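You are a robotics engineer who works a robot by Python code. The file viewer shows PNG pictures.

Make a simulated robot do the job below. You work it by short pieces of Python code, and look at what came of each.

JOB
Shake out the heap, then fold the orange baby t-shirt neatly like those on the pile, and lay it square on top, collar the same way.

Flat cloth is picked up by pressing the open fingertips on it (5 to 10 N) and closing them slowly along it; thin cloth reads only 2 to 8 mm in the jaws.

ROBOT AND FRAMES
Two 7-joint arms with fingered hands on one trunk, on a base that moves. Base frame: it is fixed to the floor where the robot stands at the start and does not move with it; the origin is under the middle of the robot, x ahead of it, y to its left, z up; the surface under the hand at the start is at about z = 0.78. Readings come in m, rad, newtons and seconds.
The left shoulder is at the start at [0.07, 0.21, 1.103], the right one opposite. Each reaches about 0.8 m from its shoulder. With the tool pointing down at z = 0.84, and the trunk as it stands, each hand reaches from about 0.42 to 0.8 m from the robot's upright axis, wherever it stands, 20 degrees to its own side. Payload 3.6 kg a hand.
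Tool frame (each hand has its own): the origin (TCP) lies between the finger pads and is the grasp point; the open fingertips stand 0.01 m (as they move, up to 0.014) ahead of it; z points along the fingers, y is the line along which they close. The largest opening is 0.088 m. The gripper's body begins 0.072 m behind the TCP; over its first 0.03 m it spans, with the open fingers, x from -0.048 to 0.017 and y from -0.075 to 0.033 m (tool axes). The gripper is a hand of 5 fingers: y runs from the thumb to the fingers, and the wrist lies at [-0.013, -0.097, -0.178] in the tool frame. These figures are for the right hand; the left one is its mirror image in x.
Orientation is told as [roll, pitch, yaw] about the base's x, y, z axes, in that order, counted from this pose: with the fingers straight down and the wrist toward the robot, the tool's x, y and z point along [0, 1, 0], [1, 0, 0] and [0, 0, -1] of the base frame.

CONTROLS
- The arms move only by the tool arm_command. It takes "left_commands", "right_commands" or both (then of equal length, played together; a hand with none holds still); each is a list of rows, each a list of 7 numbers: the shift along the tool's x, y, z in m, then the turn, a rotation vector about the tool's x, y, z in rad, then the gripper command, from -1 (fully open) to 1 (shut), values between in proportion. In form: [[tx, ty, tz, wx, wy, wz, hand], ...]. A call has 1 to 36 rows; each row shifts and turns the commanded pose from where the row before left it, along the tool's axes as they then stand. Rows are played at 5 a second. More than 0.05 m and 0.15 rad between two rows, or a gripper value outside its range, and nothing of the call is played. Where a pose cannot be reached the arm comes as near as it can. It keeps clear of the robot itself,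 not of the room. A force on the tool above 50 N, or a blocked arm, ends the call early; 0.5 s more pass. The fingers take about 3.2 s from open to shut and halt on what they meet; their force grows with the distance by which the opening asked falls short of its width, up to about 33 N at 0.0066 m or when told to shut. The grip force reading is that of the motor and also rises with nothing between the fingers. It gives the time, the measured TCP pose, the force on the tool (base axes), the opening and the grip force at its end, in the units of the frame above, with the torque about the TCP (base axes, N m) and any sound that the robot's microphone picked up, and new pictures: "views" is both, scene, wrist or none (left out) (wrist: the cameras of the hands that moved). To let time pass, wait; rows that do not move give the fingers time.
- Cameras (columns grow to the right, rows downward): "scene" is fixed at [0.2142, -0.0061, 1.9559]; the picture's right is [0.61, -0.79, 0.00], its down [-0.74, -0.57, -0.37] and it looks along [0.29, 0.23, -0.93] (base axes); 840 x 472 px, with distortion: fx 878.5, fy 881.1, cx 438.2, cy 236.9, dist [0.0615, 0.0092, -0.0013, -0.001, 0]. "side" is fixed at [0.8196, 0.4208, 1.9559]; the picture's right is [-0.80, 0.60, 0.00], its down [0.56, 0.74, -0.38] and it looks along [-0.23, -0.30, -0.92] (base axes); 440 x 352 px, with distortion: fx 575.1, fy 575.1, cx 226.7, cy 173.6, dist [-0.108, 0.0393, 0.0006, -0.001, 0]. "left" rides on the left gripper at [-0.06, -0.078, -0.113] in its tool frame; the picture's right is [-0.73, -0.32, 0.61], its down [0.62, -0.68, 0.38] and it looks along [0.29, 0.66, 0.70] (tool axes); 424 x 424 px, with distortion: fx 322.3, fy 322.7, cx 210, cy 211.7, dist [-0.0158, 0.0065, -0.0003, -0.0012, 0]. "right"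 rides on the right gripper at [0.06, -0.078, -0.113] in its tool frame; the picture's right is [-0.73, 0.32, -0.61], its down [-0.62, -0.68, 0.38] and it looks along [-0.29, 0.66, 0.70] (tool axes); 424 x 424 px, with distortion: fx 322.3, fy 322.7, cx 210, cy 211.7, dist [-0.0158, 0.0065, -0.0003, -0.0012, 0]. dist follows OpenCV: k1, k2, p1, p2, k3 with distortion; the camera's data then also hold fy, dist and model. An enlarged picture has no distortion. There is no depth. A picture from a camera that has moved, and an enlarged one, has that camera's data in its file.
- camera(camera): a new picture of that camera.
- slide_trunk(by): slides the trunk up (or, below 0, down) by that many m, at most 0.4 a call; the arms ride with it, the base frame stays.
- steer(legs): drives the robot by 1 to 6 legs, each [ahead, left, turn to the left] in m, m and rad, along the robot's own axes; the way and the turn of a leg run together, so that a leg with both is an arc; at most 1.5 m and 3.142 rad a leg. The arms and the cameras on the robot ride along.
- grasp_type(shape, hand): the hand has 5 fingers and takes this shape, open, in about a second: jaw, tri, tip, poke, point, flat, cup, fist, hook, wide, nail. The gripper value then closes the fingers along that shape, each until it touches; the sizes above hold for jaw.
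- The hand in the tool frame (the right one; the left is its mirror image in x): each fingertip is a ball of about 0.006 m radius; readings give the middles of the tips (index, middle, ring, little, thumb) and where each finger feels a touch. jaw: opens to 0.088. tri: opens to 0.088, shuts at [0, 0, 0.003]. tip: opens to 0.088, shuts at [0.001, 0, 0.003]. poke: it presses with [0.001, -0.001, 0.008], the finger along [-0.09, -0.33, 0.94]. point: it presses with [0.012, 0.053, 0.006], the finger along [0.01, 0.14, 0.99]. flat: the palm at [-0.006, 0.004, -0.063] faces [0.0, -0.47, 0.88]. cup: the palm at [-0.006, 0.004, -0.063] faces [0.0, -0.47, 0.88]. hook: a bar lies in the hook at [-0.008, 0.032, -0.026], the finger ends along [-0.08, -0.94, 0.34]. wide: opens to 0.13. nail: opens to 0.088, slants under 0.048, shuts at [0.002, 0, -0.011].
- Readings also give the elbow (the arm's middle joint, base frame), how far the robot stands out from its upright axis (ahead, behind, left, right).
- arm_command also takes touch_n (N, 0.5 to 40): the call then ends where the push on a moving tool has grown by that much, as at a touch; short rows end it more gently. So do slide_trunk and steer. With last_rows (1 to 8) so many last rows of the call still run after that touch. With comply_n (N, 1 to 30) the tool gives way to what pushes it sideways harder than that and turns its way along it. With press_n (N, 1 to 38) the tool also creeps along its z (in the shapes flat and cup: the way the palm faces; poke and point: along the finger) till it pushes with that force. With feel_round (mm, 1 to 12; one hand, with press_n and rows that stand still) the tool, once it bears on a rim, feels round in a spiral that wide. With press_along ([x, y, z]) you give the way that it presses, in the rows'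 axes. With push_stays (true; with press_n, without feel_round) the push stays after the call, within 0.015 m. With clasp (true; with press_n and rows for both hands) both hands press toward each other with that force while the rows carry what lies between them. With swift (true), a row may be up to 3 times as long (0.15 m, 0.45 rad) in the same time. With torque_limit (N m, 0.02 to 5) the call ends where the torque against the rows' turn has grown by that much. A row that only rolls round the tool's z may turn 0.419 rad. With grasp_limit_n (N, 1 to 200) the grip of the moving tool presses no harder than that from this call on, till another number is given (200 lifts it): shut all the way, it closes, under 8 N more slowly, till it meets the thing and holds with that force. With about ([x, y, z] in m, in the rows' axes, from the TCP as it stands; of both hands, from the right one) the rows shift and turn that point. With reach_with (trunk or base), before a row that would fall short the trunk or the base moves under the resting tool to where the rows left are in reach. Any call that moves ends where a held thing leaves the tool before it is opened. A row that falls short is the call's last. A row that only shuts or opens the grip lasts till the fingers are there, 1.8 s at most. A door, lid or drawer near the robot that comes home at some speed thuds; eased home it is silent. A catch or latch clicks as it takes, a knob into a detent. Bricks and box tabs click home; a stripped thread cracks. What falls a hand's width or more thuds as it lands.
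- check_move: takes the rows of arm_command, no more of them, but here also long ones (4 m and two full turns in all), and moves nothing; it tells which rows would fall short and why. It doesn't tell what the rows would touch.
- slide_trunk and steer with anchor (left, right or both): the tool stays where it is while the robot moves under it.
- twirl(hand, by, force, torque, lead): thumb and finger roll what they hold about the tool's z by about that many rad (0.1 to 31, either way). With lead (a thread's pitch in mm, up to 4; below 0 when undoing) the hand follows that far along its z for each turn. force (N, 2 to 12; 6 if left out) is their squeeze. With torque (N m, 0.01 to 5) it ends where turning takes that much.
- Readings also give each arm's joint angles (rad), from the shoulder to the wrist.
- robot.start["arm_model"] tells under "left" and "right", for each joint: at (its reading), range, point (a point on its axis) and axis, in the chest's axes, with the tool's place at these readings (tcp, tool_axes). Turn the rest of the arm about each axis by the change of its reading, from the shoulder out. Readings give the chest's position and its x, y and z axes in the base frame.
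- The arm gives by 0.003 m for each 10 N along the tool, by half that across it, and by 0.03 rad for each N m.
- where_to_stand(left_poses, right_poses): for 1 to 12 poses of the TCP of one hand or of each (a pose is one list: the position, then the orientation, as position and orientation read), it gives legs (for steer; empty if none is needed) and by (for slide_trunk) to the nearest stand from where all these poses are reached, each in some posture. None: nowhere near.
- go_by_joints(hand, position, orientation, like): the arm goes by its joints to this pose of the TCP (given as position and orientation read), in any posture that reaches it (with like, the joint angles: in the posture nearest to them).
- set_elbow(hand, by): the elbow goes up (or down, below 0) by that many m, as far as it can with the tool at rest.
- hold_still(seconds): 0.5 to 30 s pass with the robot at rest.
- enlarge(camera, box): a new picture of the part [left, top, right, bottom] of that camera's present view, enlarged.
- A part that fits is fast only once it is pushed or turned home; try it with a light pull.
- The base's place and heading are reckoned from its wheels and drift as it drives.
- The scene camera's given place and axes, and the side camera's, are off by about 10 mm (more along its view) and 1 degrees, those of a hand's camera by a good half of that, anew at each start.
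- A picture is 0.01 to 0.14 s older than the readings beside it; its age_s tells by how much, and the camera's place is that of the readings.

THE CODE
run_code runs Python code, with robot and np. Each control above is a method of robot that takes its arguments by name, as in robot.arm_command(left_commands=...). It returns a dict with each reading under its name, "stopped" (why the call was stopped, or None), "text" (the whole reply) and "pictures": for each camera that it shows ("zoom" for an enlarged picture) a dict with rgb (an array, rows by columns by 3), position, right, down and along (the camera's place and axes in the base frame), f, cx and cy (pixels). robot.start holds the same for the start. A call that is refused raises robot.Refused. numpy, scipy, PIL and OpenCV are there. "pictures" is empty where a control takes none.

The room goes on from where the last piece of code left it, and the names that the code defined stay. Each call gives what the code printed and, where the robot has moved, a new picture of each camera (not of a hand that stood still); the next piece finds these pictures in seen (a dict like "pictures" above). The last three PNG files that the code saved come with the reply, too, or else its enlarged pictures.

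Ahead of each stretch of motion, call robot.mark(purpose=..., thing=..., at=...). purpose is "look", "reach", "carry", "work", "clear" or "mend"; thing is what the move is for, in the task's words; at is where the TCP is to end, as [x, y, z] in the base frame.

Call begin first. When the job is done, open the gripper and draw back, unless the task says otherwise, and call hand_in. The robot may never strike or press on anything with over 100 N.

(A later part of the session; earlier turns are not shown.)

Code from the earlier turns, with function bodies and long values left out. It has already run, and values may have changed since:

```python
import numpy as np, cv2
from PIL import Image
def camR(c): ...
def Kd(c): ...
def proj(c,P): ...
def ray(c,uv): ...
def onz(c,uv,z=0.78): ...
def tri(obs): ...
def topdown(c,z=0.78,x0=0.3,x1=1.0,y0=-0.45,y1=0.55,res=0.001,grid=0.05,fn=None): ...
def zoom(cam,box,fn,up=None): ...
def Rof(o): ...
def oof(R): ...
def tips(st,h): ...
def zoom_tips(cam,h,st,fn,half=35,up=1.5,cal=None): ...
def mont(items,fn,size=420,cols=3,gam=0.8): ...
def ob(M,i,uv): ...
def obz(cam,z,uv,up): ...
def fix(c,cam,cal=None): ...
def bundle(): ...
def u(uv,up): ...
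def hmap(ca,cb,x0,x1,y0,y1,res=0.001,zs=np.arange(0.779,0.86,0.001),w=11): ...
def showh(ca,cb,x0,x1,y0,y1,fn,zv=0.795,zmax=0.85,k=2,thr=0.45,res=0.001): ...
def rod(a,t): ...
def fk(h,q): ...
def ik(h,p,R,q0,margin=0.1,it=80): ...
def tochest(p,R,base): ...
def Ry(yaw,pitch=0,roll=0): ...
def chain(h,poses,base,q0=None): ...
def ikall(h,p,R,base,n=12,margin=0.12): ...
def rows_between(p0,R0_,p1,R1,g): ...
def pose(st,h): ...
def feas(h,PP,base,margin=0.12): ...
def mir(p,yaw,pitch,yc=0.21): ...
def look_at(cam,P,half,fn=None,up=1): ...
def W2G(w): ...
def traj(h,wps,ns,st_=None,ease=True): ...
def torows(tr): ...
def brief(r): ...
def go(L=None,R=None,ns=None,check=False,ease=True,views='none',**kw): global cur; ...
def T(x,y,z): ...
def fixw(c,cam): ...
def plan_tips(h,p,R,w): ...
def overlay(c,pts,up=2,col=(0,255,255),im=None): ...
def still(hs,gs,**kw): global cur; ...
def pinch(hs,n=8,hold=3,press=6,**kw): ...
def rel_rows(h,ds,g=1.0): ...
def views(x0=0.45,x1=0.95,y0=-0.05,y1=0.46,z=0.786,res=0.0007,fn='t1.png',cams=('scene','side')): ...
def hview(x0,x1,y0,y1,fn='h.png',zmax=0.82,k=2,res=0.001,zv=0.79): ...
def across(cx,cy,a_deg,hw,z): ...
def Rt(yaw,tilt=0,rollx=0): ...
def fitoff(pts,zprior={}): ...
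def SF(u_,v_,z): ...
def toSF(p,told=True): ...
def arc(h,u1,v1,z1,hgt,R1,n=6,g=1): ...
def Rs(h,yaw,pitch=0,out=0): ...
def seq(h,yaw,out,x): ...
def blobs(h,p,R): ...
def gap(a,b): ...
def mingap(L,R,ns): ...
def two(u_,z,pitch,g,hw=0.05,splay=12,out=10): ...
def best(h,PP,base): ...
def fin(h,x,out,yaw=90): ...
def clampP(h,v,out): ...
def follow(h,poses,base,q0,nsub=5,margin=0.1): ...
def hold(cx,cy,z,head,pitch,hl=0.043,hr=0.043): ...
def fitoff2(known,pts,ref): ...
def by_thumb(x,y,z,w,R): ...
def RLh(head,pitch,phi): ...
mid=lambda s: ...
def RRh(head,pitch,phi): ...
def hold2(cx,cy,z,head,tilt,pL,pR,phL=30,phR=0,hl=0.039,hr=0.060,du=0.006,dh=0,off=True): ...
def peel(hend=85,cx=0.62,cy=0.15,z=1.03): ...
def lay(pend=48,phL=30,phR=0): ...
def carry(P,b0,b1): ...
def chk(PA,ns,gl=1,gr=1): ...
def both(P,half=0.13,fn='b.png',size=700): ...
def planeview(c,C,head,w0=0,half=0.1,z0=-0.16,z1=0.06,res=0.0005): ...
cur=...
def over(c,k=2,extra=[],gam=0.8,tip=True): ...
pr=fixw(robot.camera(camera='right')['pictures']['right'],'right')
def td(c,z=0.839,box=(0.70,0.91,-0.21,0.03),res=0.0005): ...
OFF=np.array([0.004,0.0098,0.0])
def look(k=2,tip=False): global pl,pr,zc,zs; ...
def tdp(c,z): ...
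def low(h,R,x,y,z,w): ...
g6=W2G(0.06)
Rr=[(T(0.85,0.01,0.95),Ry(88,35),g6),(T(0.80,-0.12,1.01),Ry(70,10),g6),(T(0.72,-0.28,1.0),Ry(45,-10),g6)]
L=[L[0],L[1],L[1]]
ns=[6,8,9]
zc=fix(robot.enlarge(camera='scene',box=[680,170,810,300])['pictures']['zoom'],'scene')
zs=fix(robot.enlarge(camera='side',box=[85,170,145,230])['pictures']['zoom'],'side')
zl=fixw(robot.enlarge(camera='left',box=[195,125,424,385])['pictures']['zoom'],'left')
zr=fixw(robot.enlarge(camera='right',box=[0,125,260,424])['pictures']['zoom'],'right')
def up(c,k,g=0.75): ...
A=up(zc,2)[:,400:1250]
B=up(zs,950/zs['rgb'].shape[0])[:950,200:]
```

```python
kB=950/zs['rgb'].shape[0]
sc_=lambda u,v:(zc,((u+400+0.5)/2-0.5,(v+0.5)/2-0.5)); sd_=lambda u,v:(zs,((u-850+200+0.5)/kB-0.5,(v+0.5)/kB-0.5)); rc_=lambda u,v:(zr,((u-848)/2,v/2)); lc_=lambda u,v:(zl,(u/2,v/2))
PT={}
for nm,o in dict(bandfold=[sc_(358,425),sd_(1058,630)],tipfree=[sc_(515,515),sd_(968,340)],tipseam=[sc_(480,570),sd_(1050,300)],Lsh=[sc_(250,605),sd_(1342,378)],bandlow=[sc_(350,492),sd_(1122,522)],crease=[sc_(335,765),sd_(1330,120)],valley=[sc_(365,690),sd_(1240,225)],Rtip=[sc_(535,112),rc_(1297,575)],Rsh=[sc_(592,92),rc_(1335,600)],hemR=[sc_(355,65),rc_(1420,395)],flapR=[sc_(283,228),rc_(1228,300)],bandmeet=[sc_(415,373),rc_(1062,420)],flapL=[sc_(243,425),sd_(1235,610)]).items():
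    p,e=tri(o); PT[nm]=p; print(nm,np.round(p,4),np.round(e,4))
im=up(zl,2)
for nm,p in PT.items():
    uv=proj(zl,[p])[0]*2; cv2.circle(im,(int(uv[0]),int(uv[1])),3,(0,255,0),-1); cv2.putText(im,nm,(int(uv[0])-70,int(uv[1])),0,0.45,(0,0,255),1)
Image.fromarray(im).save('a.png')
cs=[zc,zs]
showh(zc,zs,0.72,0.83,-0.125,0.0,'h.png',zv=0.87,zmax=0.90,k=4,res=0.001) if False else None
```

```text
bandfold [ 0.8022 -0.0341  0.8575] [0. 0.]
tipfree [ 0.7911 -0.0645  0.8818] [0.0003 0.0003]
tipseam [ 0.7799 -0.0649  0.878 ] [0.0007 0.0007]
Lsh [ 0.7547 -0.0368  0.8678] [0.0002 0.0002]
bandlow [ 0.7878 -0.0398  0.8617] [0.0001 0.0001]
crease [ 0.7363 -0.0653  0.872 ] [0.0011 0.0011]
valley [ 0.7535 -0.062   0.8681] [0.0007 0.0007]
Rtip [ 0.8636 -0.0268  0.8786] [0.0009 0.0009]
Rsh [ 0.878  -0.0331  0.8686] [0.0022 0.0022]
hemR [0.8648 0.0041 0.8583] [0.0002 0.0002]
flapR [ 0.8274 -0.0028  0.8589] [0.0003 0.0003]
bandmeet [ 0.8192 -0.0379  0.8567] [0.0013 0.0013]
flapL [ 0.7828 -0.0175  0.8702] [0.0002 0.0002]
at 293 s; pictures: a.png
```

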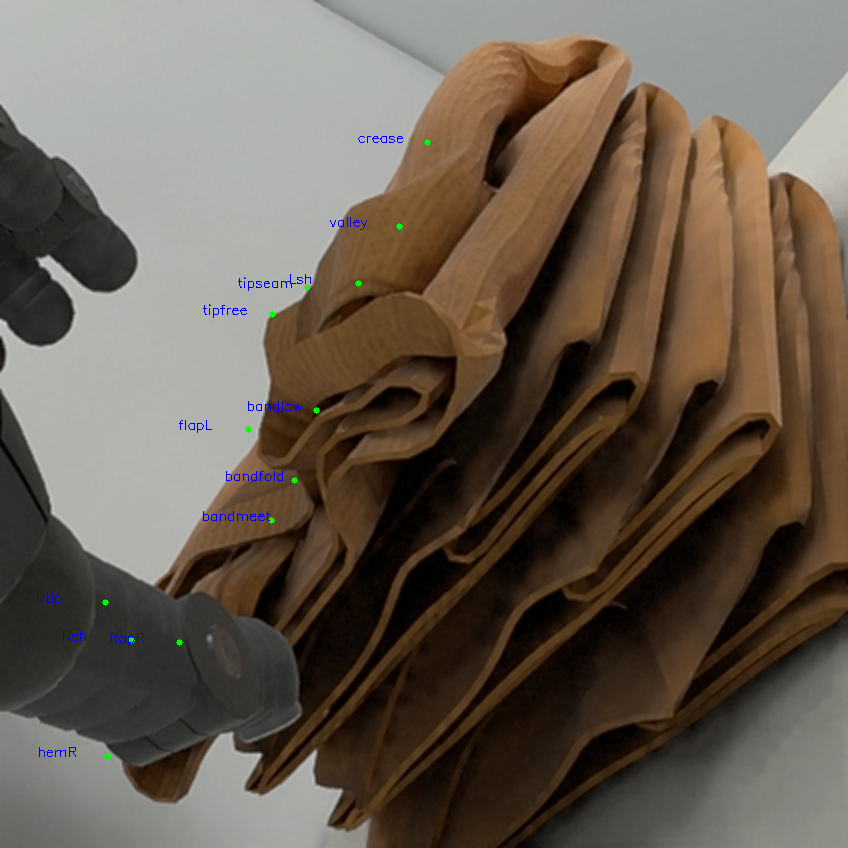

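```python
g46=W2G(0.046)
RLp=RLh(90,5,10)
L=[(T(0.765,0.015,0.925),RLh(90,-35,24),g6),(T(0.775,-0.03,0.935),RLh(90,-12,15),g46),(T(0.780,-0.058,0.912),RLp,g46)]
Rr=[(T(0.865,0.005,0.95),Ry(88,37),g6),(T(0.85,-0.13,1.01),Ry(82,15),g6),(T(0.80,-0.26,0.99),Ry(70,-5),g6)]
ns=[6,8,9]
go(L=L,R=Rr,ns=ns,check=True); print(mingap(L,Rr,ns))
L2=L+[(T(0.780,-0.058,0.876),RLp,g46),(T(0.770,-0.015,0.875),RLh(90,-35,15),g46)]
go(L=L2,R=Rr+[Rr[-1]]*2,ns=[6,8,9,4,7],check=True)
```

```text
left max step [0.009 0.058]
right max step [0.023 0.054]
every row is in reach
left fingertips at the last pose, as now bent (base frame): [[0.779, -0.084, 0.906], [0.794, -0.084, 0.908], [0.806, -0.085, 0.913], [0.816, -0.085, 0.925], [0.784, -0.013, 0.912]]
right fingertips at the last pose, as now bent (base frame): [[0.812, -0.214, 0.991], [0.826, -0.221, 0.991], [0.838, -0.224, 0.994], [0.85, -0.229, 1.005], [0.792, -0.284, 0.985]]
0.052
left max step [0.012 0.135]
right max step [0.023 0.06 ]
every row is in reach
left fingertips at the last pose, as now bent (base frame): [[0.77, -0.037, 0.892], [0.784, -0.035, 0.896], [0.796, -0.032, 0.901], [0.805, -0.024, 0.911], [0.775, 0.022, 0.852]]
right fingertips at the last pose, as now bent (base frame): [[0.812, -0.214, 0.991], [0.826, -0.221, 0.991], [0.838, -0.224, 0.994], [0.85, -0.229, 1.005], [0.792, -0.284, 0.985]]
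at 293 s; pictures: scene, side
```

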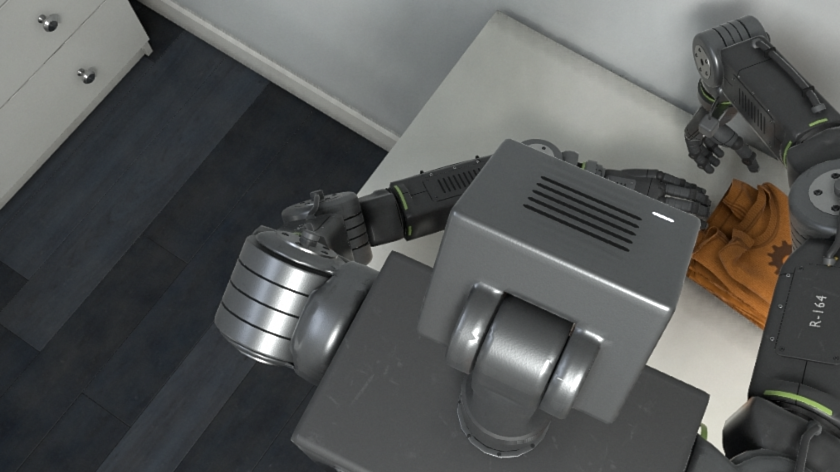

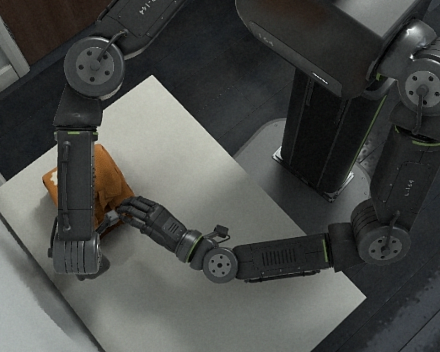

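```python
robot.mark(purpose='mend',thing='collar of the orange baby t-shirt',at=[float(v) for v in L[-1][0]])
r=go(L=L,R=Rr,ns=ns)
print(np.round(tips(cur,'left')-OFF,4))
look(tip=True)
Image.fromarray(np.vstack([np.hstack([tdp(c,z) for c in(zc,zs,pr)]) for z in(0.858,0.875)])).save('b.png')
```

```text
t 299.1 stopped None
left [0.7841, -0.0489, 0.9127] [10.0, 4.7, -90.1] F [0.2, -0.7, 0.3] w 0.0468 gf 0.1 q [1.47, -0.08, -1.93, 1.23, 1.81, -0.64, -0.68] el [0.61, 0.263, 1.202]
right [0.8045, -0.252, 0.9908] [0.1, -5.1, 69.9] F [-0.4, -0.1, 0.7] w 0.06 gf 0.0 q [1.58, 1.52, -1.84, 1.74, 2.19, -0.87, -1.1] el [0.507, -0.454, 1.235]
  | left joints allow a turn about the tool's z of: [0.698, -0.175]
  | right joints allow a turn about the tool's z of: [1.92, -0.873]
[[ 0.7757 -0.0871  0.9058]
 [ 0.7901 -0.0873  0.9092]
 [ 0.8022 -0.0877  0.914 ]
 [ 0.8131 -0.0887  0.9237]
 [ 0.7804 -0.0281  0.9113]]
at 299 s; pictures: scene, right, left, side, a.png, hands.png, b.png
```

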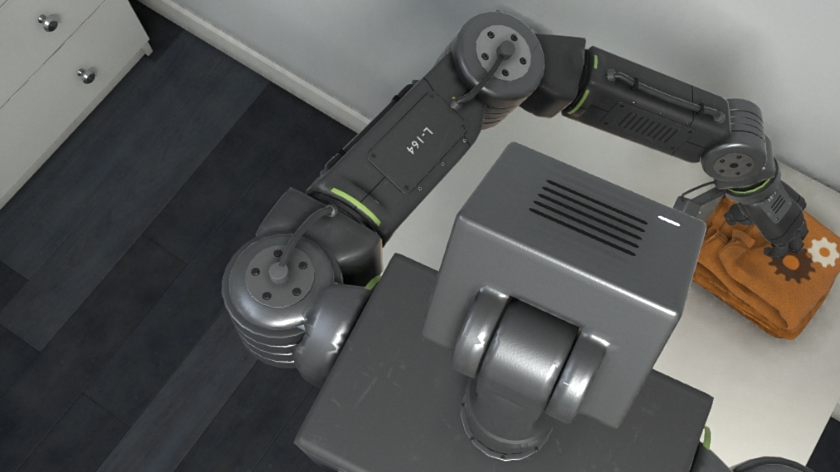

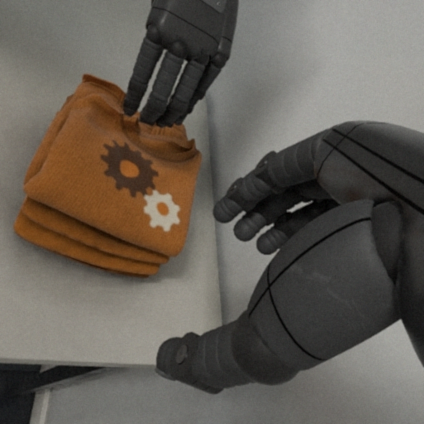

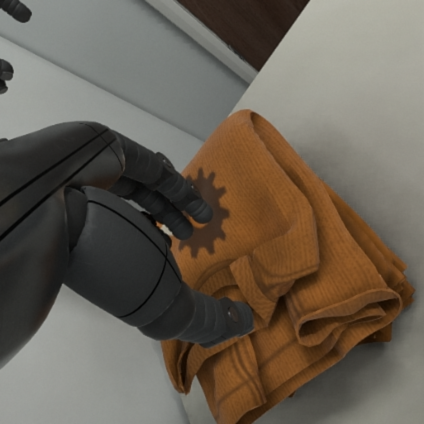

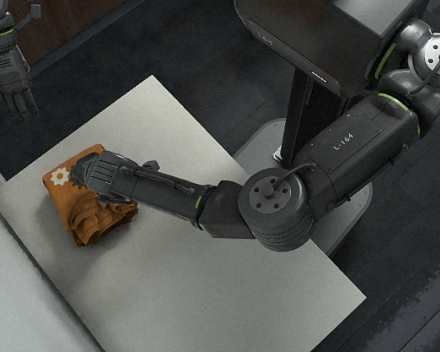

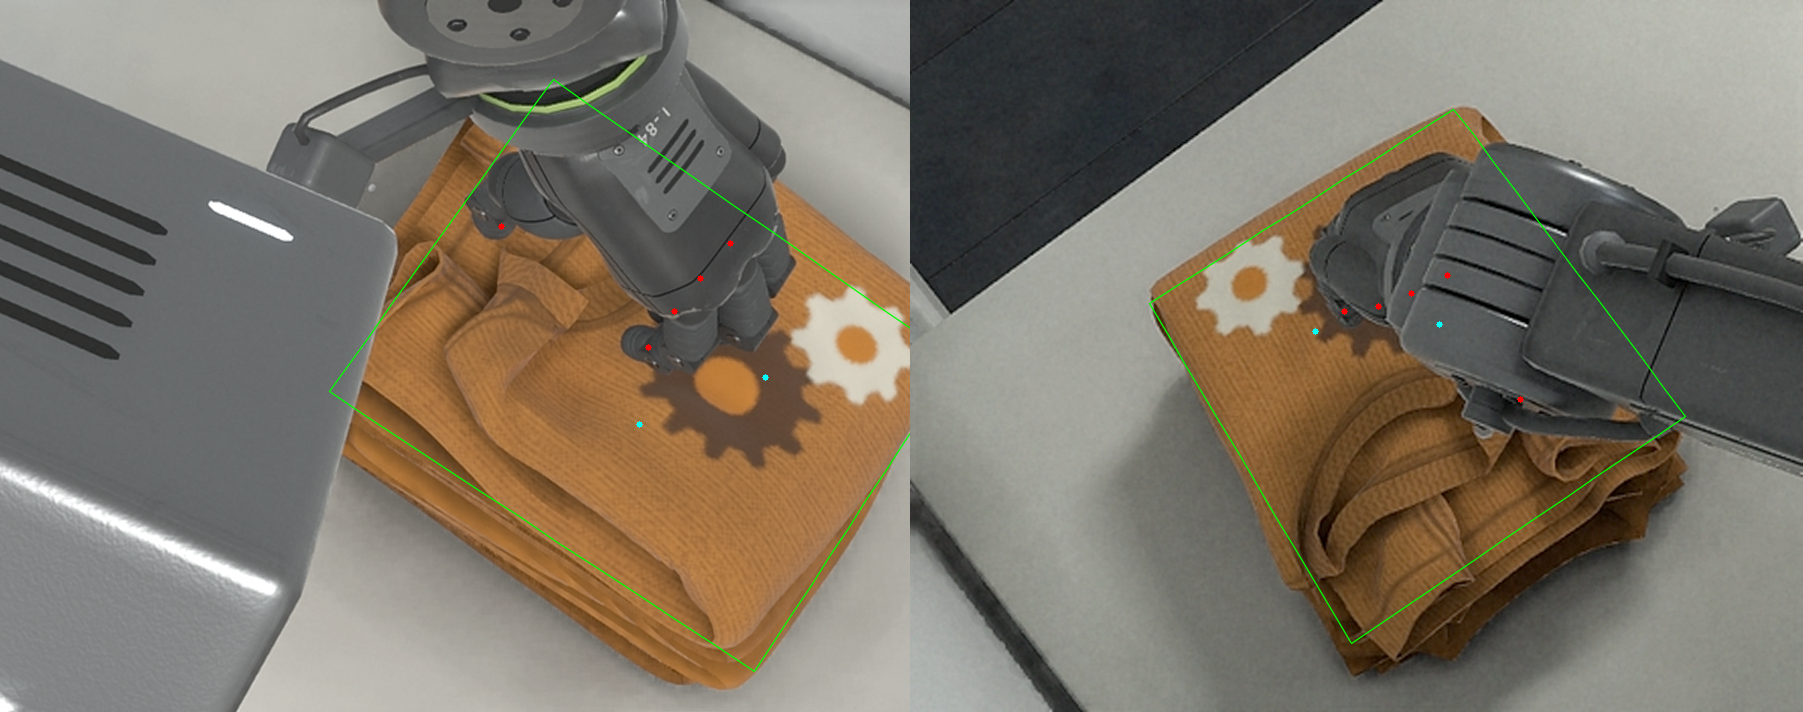

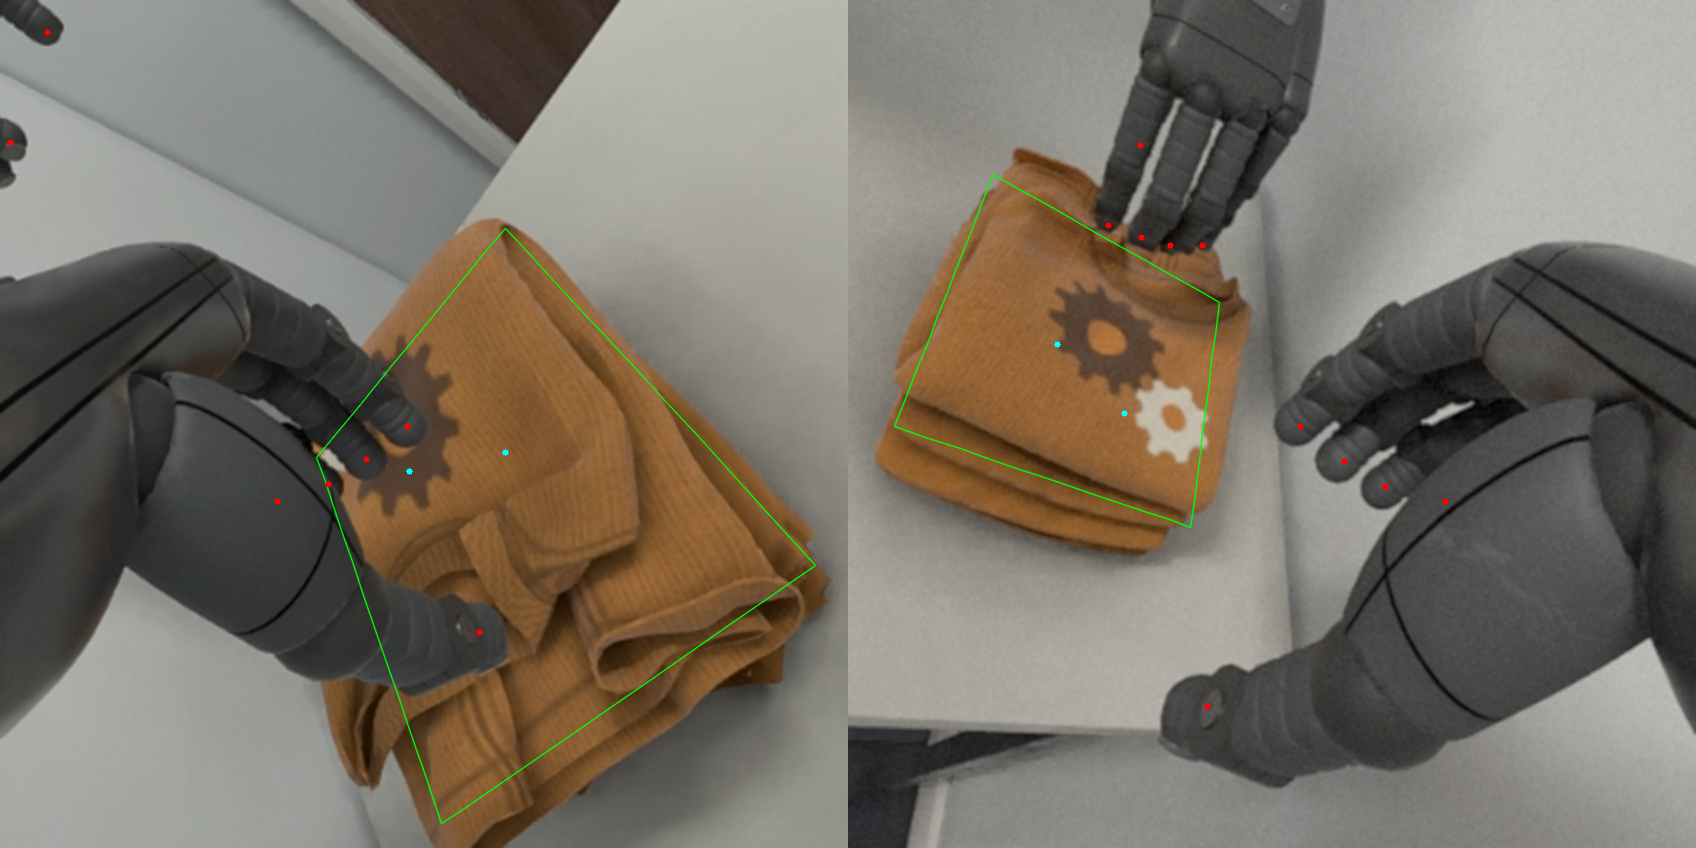

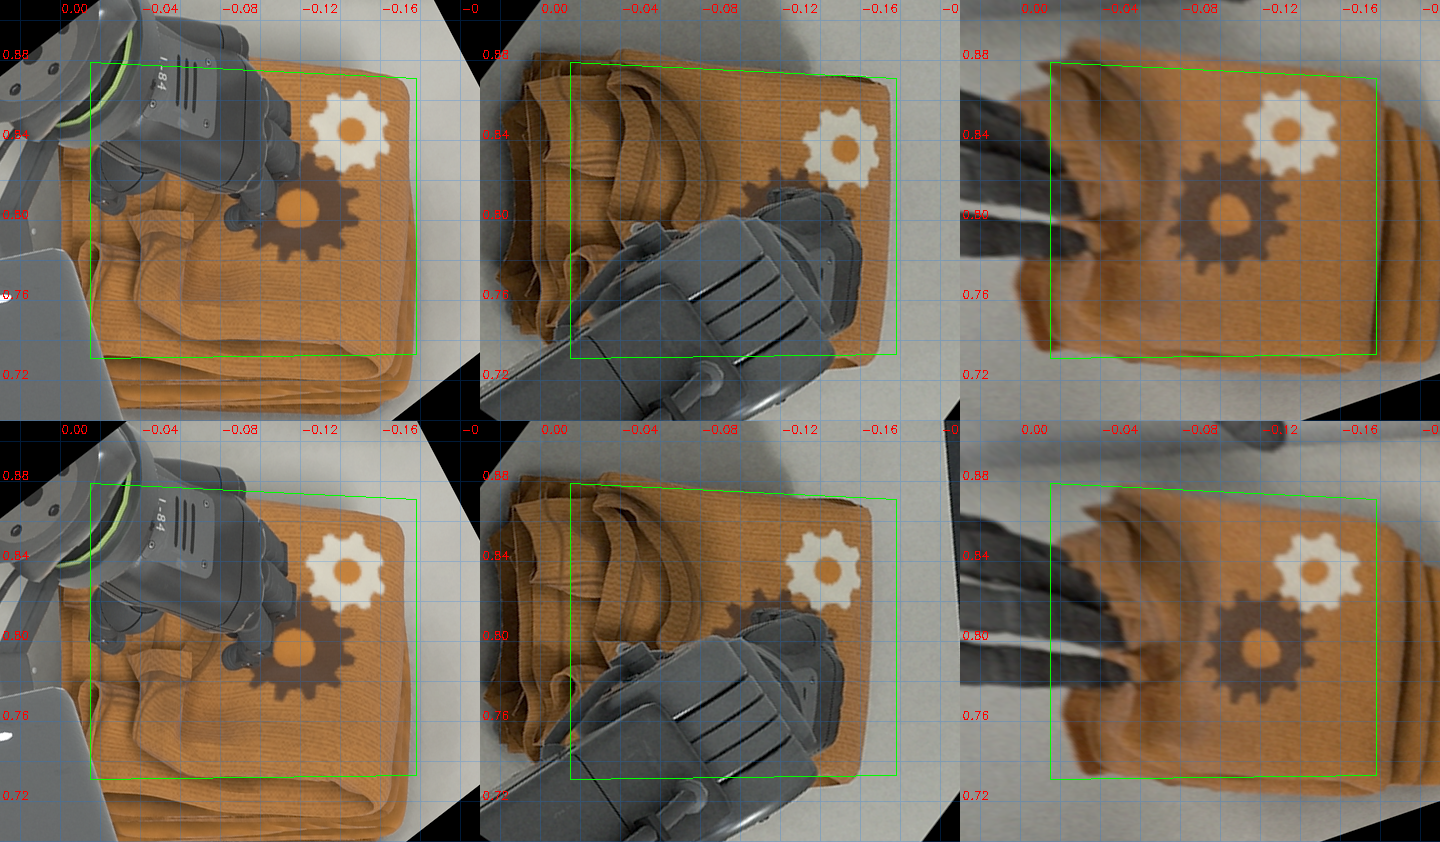

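```python
zc=fix(robot.enlarge(camera='scene',box=[700,200,810,300])['pictures']['zoom'],'scene')
zl=fixw(robot.enlarge(camera='left',box=[180,160,360,340])['pictures']['zoom'],'left')
zr=fixw(robot.enlarge(camera='right',box=[60,70,200,210])['pictures']['zoom'],'right')
H,Q=hmap(zc,zl,0.735,0.815,-0.115,-0.015,res=0.001,zs=np.arange(0.845,0.895,0.001))
np.set_printoptions(linewidth=200)
print('y',np.round(np.arange(-0.02,-0.115,-0.01),3))
for i in range(5,80,10): print(round(0.815-i*0.001,3),[('%d'%round(H[i,j]*1000) if Q[i,j]>0.4 else ' - ') for j in range(5,100,10)])
Image.fromarray(np.hstack([up(zl,2),up(zr,2)])).save('hands.png')
Image.fromarray(np.hstack([td(c,0.868,(0.73,0.83,-0.12,0.0),0.00025) for c in(zc,zl,zr)])).save('a.png')
```

```text
y [-0.02 -0.03 -0.04 -0.05 -0.06 -0.07 -0.08 -0.09 -0.1  -0.11]
0.81 [' - ', '853', '852', '847', ' - ', '864', ' - ', ' - ', ' - ', '872']
0.8 [' - ', '857', '860', '860', ' - ', '872', ' - ', ' - ', ' - ', ' - ']
0.79 [' - ', '862', '863', '870', '883', '878', ' - ', '877', ' - ', ' - ']
0.78 [' - ', '867', '867', '875', '883', '868', '885', '877', '877', ' - ']
0.77 ['875', '871', '871', '876', '883', '873', '871', '878', '881', '881']
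0.76 ['876', '869', '873', '878', '884', '848', '858', '880', '882', '847']
0.75 [' - ', '873', '874', '884', '880', '877', '868', '876', '868', '861']
0.74 [' - ', ' - ', '869', '884', '847', '864', '864', '864', '861', '856']
at 299 s; pictures: hands.png, a.png
```

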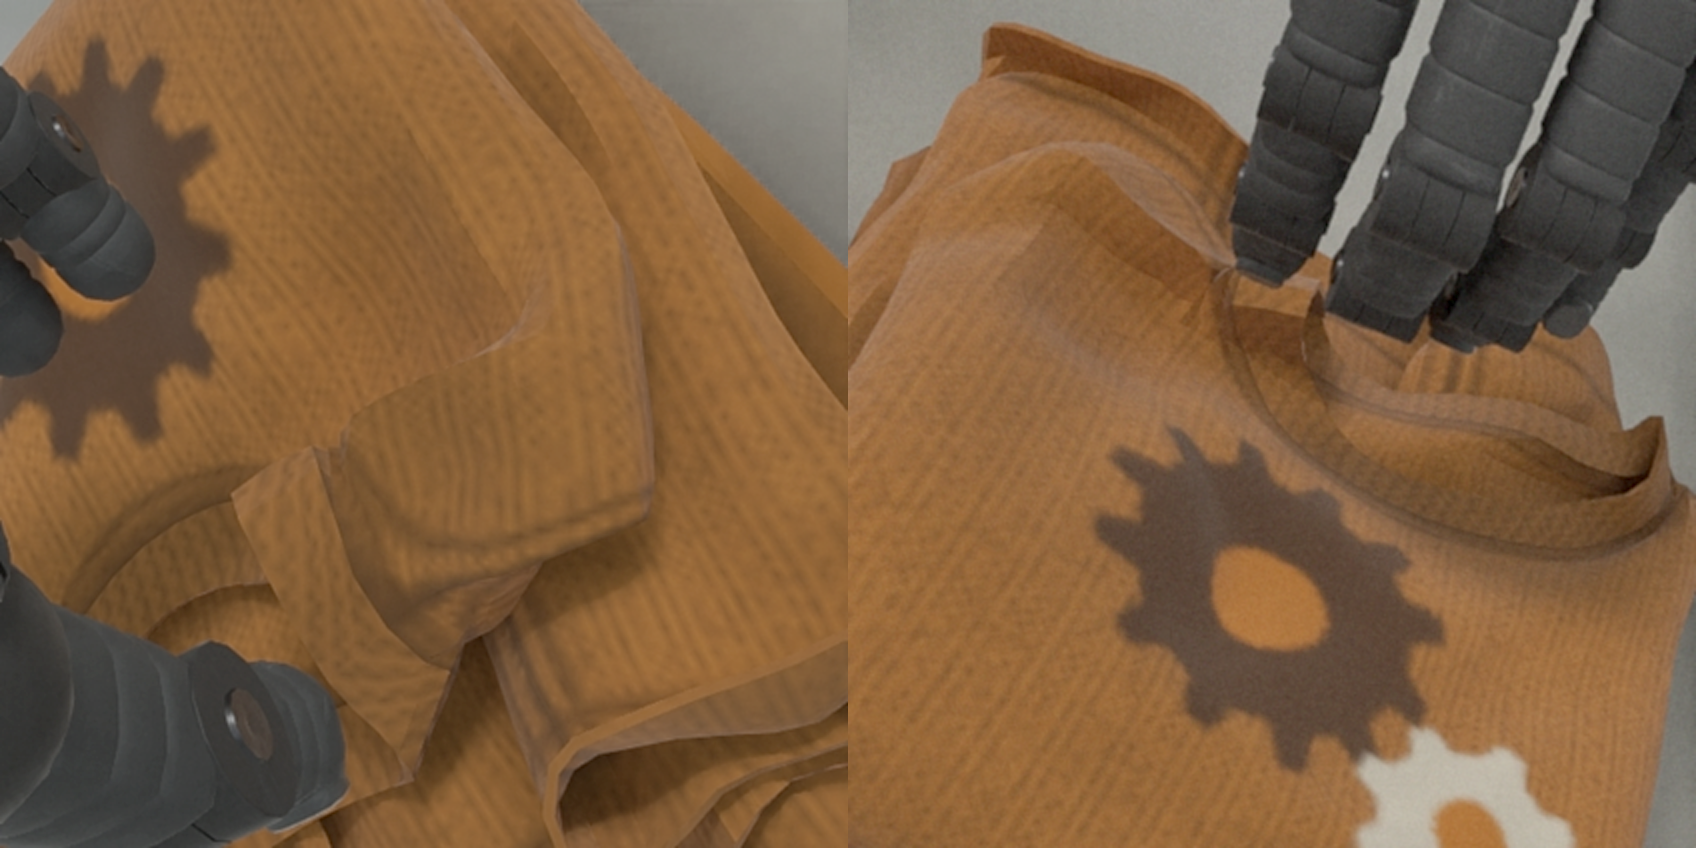

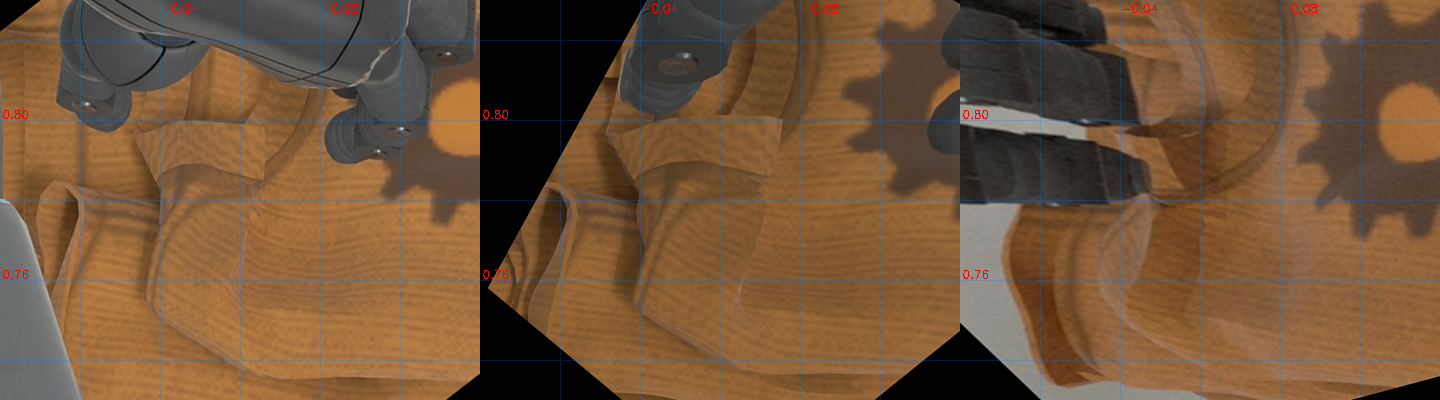

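```python
L=[(T(0.779,-0.054,0.883),RLp,g46),(T(0.778,-0.050,0.877),RLp,W2G(0.02)),(T(0.778,-0.048,0.877),RLp,1),(T(0.778,-0.048,0.877),RLp,1)]
robot.mark(purpose='mend',thing='collar of the orange baby t-shirt',at=[float(v) for v in L[-1][0]])
r=go(L=L,ns=[4,6,5,3])
print(np.round(tips(cur,'left')-OFF,4))
def look2(bl=[150,130,380,360],br=[10,50,230,290],bc=[680,170,840,335]):
    global zc,zs,zl,zr
    zc=fix(robot.enlarge(camera='scene',box=bc)['pictures']['zoom'],'scene')
    zs=fix(robot.enlarge(camera='side',box=[25,135,150,253])['pictures']['zoom'],'side')
    zl=fixw(robot.enlarge(camera='left',box=bl)['pictures']['zoom'],'left')
    zr=fixw(robot.enlarge(camera='right',box=br)['pictures']['zoom'],'right')
    A=up(zc,1.8); A=A[:,A.shape[1]//2-430:A.shape[1]//2+430]; B=up(zs,2.42); h=min(A.shape[0],B.shape[0])
    Image.fromarray(np.hstack([A[:h],B[:h,80:-80]])).save('a.png')
    Image.fromarray(np.hstack([up(zl,2),up(zr,2)])).save('hands.png')
look2()
```

```text
t 304.7 stopped None
left [0.7816, -0.0386, 0.8771] [10.1, 4.7, -90.1] F [-0.3, -0.2, 0.4] w 0.0015 gf 32.7 q [1.23, -0.02, -1.7, 1.19, 1.5, -0.78, -0.71] el [0.593, 0.274, 1.137]
right [0.8045, -0.252, 0.9908] [0.1, -5.1, 69.9] F [-0.2, 0.4, 0.8] w 0.06 gf 0.0 q [1.58, 1.52, -1.84, 1.74, 2.19, -0.87, -1.1] el [0.507, -0.454, 1.235]
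  | left joints allow a turn about the tool's z of: [0.698, -1.571]
[[ 0.7727 -0.0585  0.8713]
 [ 0.7888 -0.051   0.8776]
 [ 0.7998 -0.0526  0.8806]
 [ 0.8108 -0.0536  0.8927]
 [ 0.7767 -0.0545  0.8798]]
at 305 s; pictures: scene, left, side, a.png, hands.png
```

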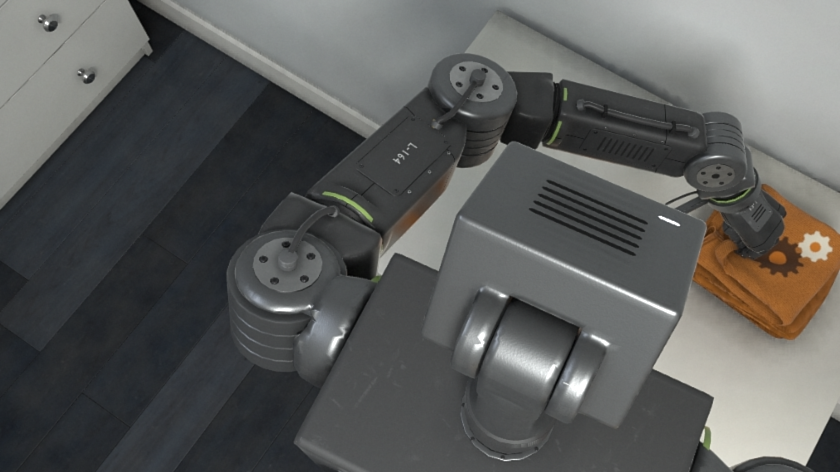

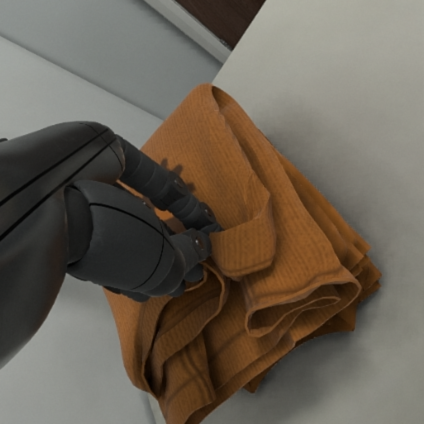

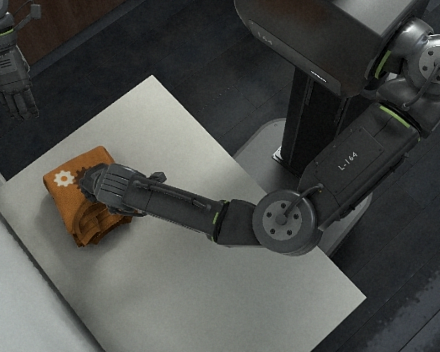

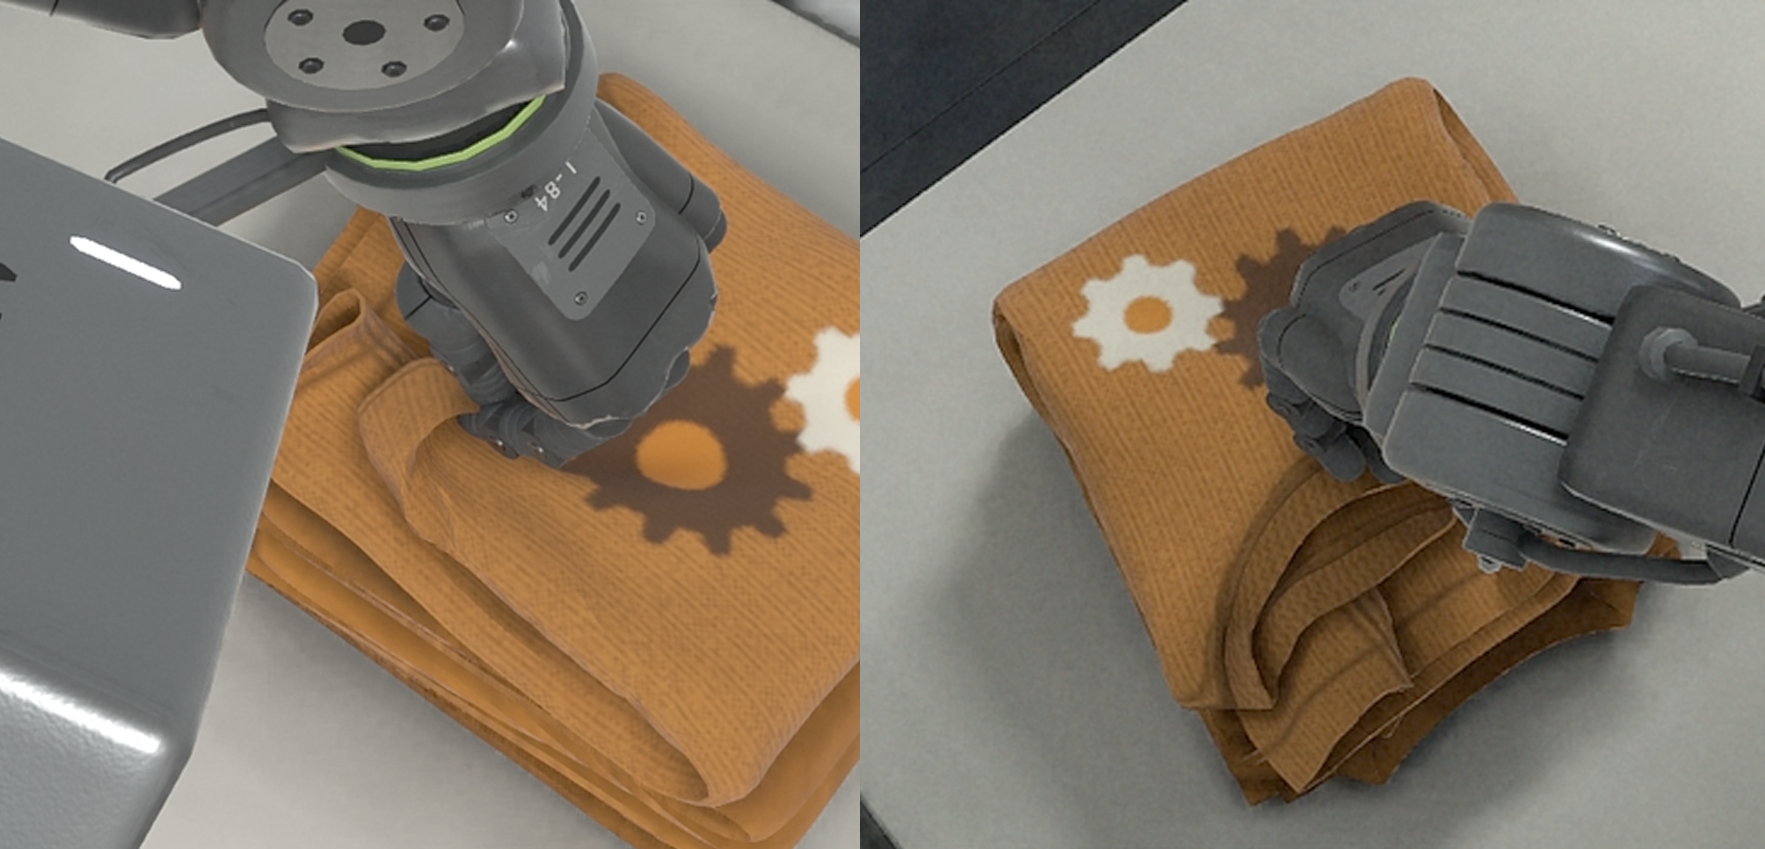

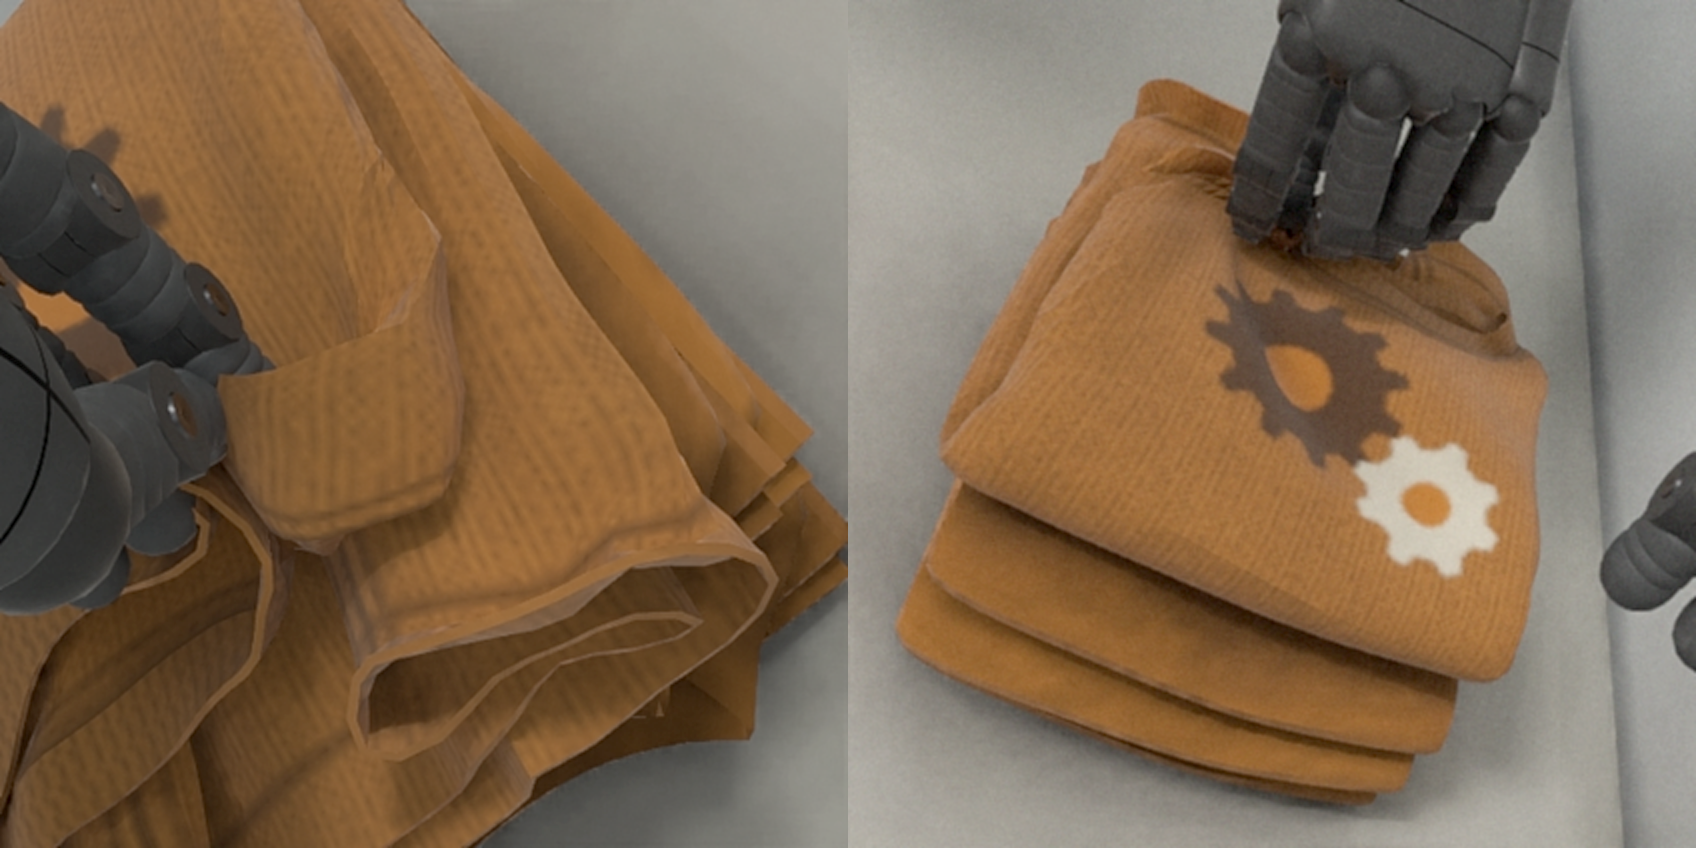

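```python
gp=np.array([-0.003,0.008,0.002])
def LG(x,y,z,pitch,phi,g): R=RLh(90,pitch,phi); return (T(x,y,z)-R@gp,R,g)
L=[LG(0.772,-0.042,0.890,-15,12,1),LG(0.768,-0.019,0.885,-40,15,1)]
go(L=L,ns=[5,6],check=True)
robot.mark(purpose='mend',thing='collar of the orange baby t-shirt',at=[float(v) for v in L[-1][0]])
r=go(L=L,ns=[5,6])
print(np.round(tips(cur,'left')-OFF,4))
look2(bl=[150,110,400,360])
```

```text
left max step [0.005 0.087]
every row is in reach
left fingertips at the last pose, as now bent (base frame): [[0.768, -0.014, 0.884], [0.782, -0.004, 0.884], [0.797, 0.002, 0.886], [0.807, 0.01, 0.898], [0.772, -0.006, 0.89]]
t 312.0 stopped None
left [0.7742, -0.0009, 0.8816] [15.2, -39.5, -90.0] F [0.4, -0.2, 0.2] w 0.0 gf 32.9 q [0.68, 0.23, -1.08, 1.23, 2.09, -0.74, -1.73] el [0.492, 0.334, 1.014]
right [0.8044, -0.252, 0.9908] [0.1, -5.1, 69.9] F [-0.5, 0.3, 0.4] w 0.06 gf 0.1 q [1.58, 1.52, -1.84, 1.73, 2.2, -0.87, -1.11] el [0.508, -0.454, 1.235]
  | left joints allow a turn about the tool's z of: [2.094, -1.396]
[[ 7.640e-01 -2.400e-02  8.839e-01]
 [ 7.768e-01 -1.350e-02  8.831e-01]
 [ 7.924e-01 -7.300e-03  8.845e-01]
 [ 8.019e-01 -8.000e-04  8.974e-01]
 [ 7.674e-01 -1.680e-02  8.901e-01]]
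at 312 s; pictures: scene, left, side, a.png, hands.png
```

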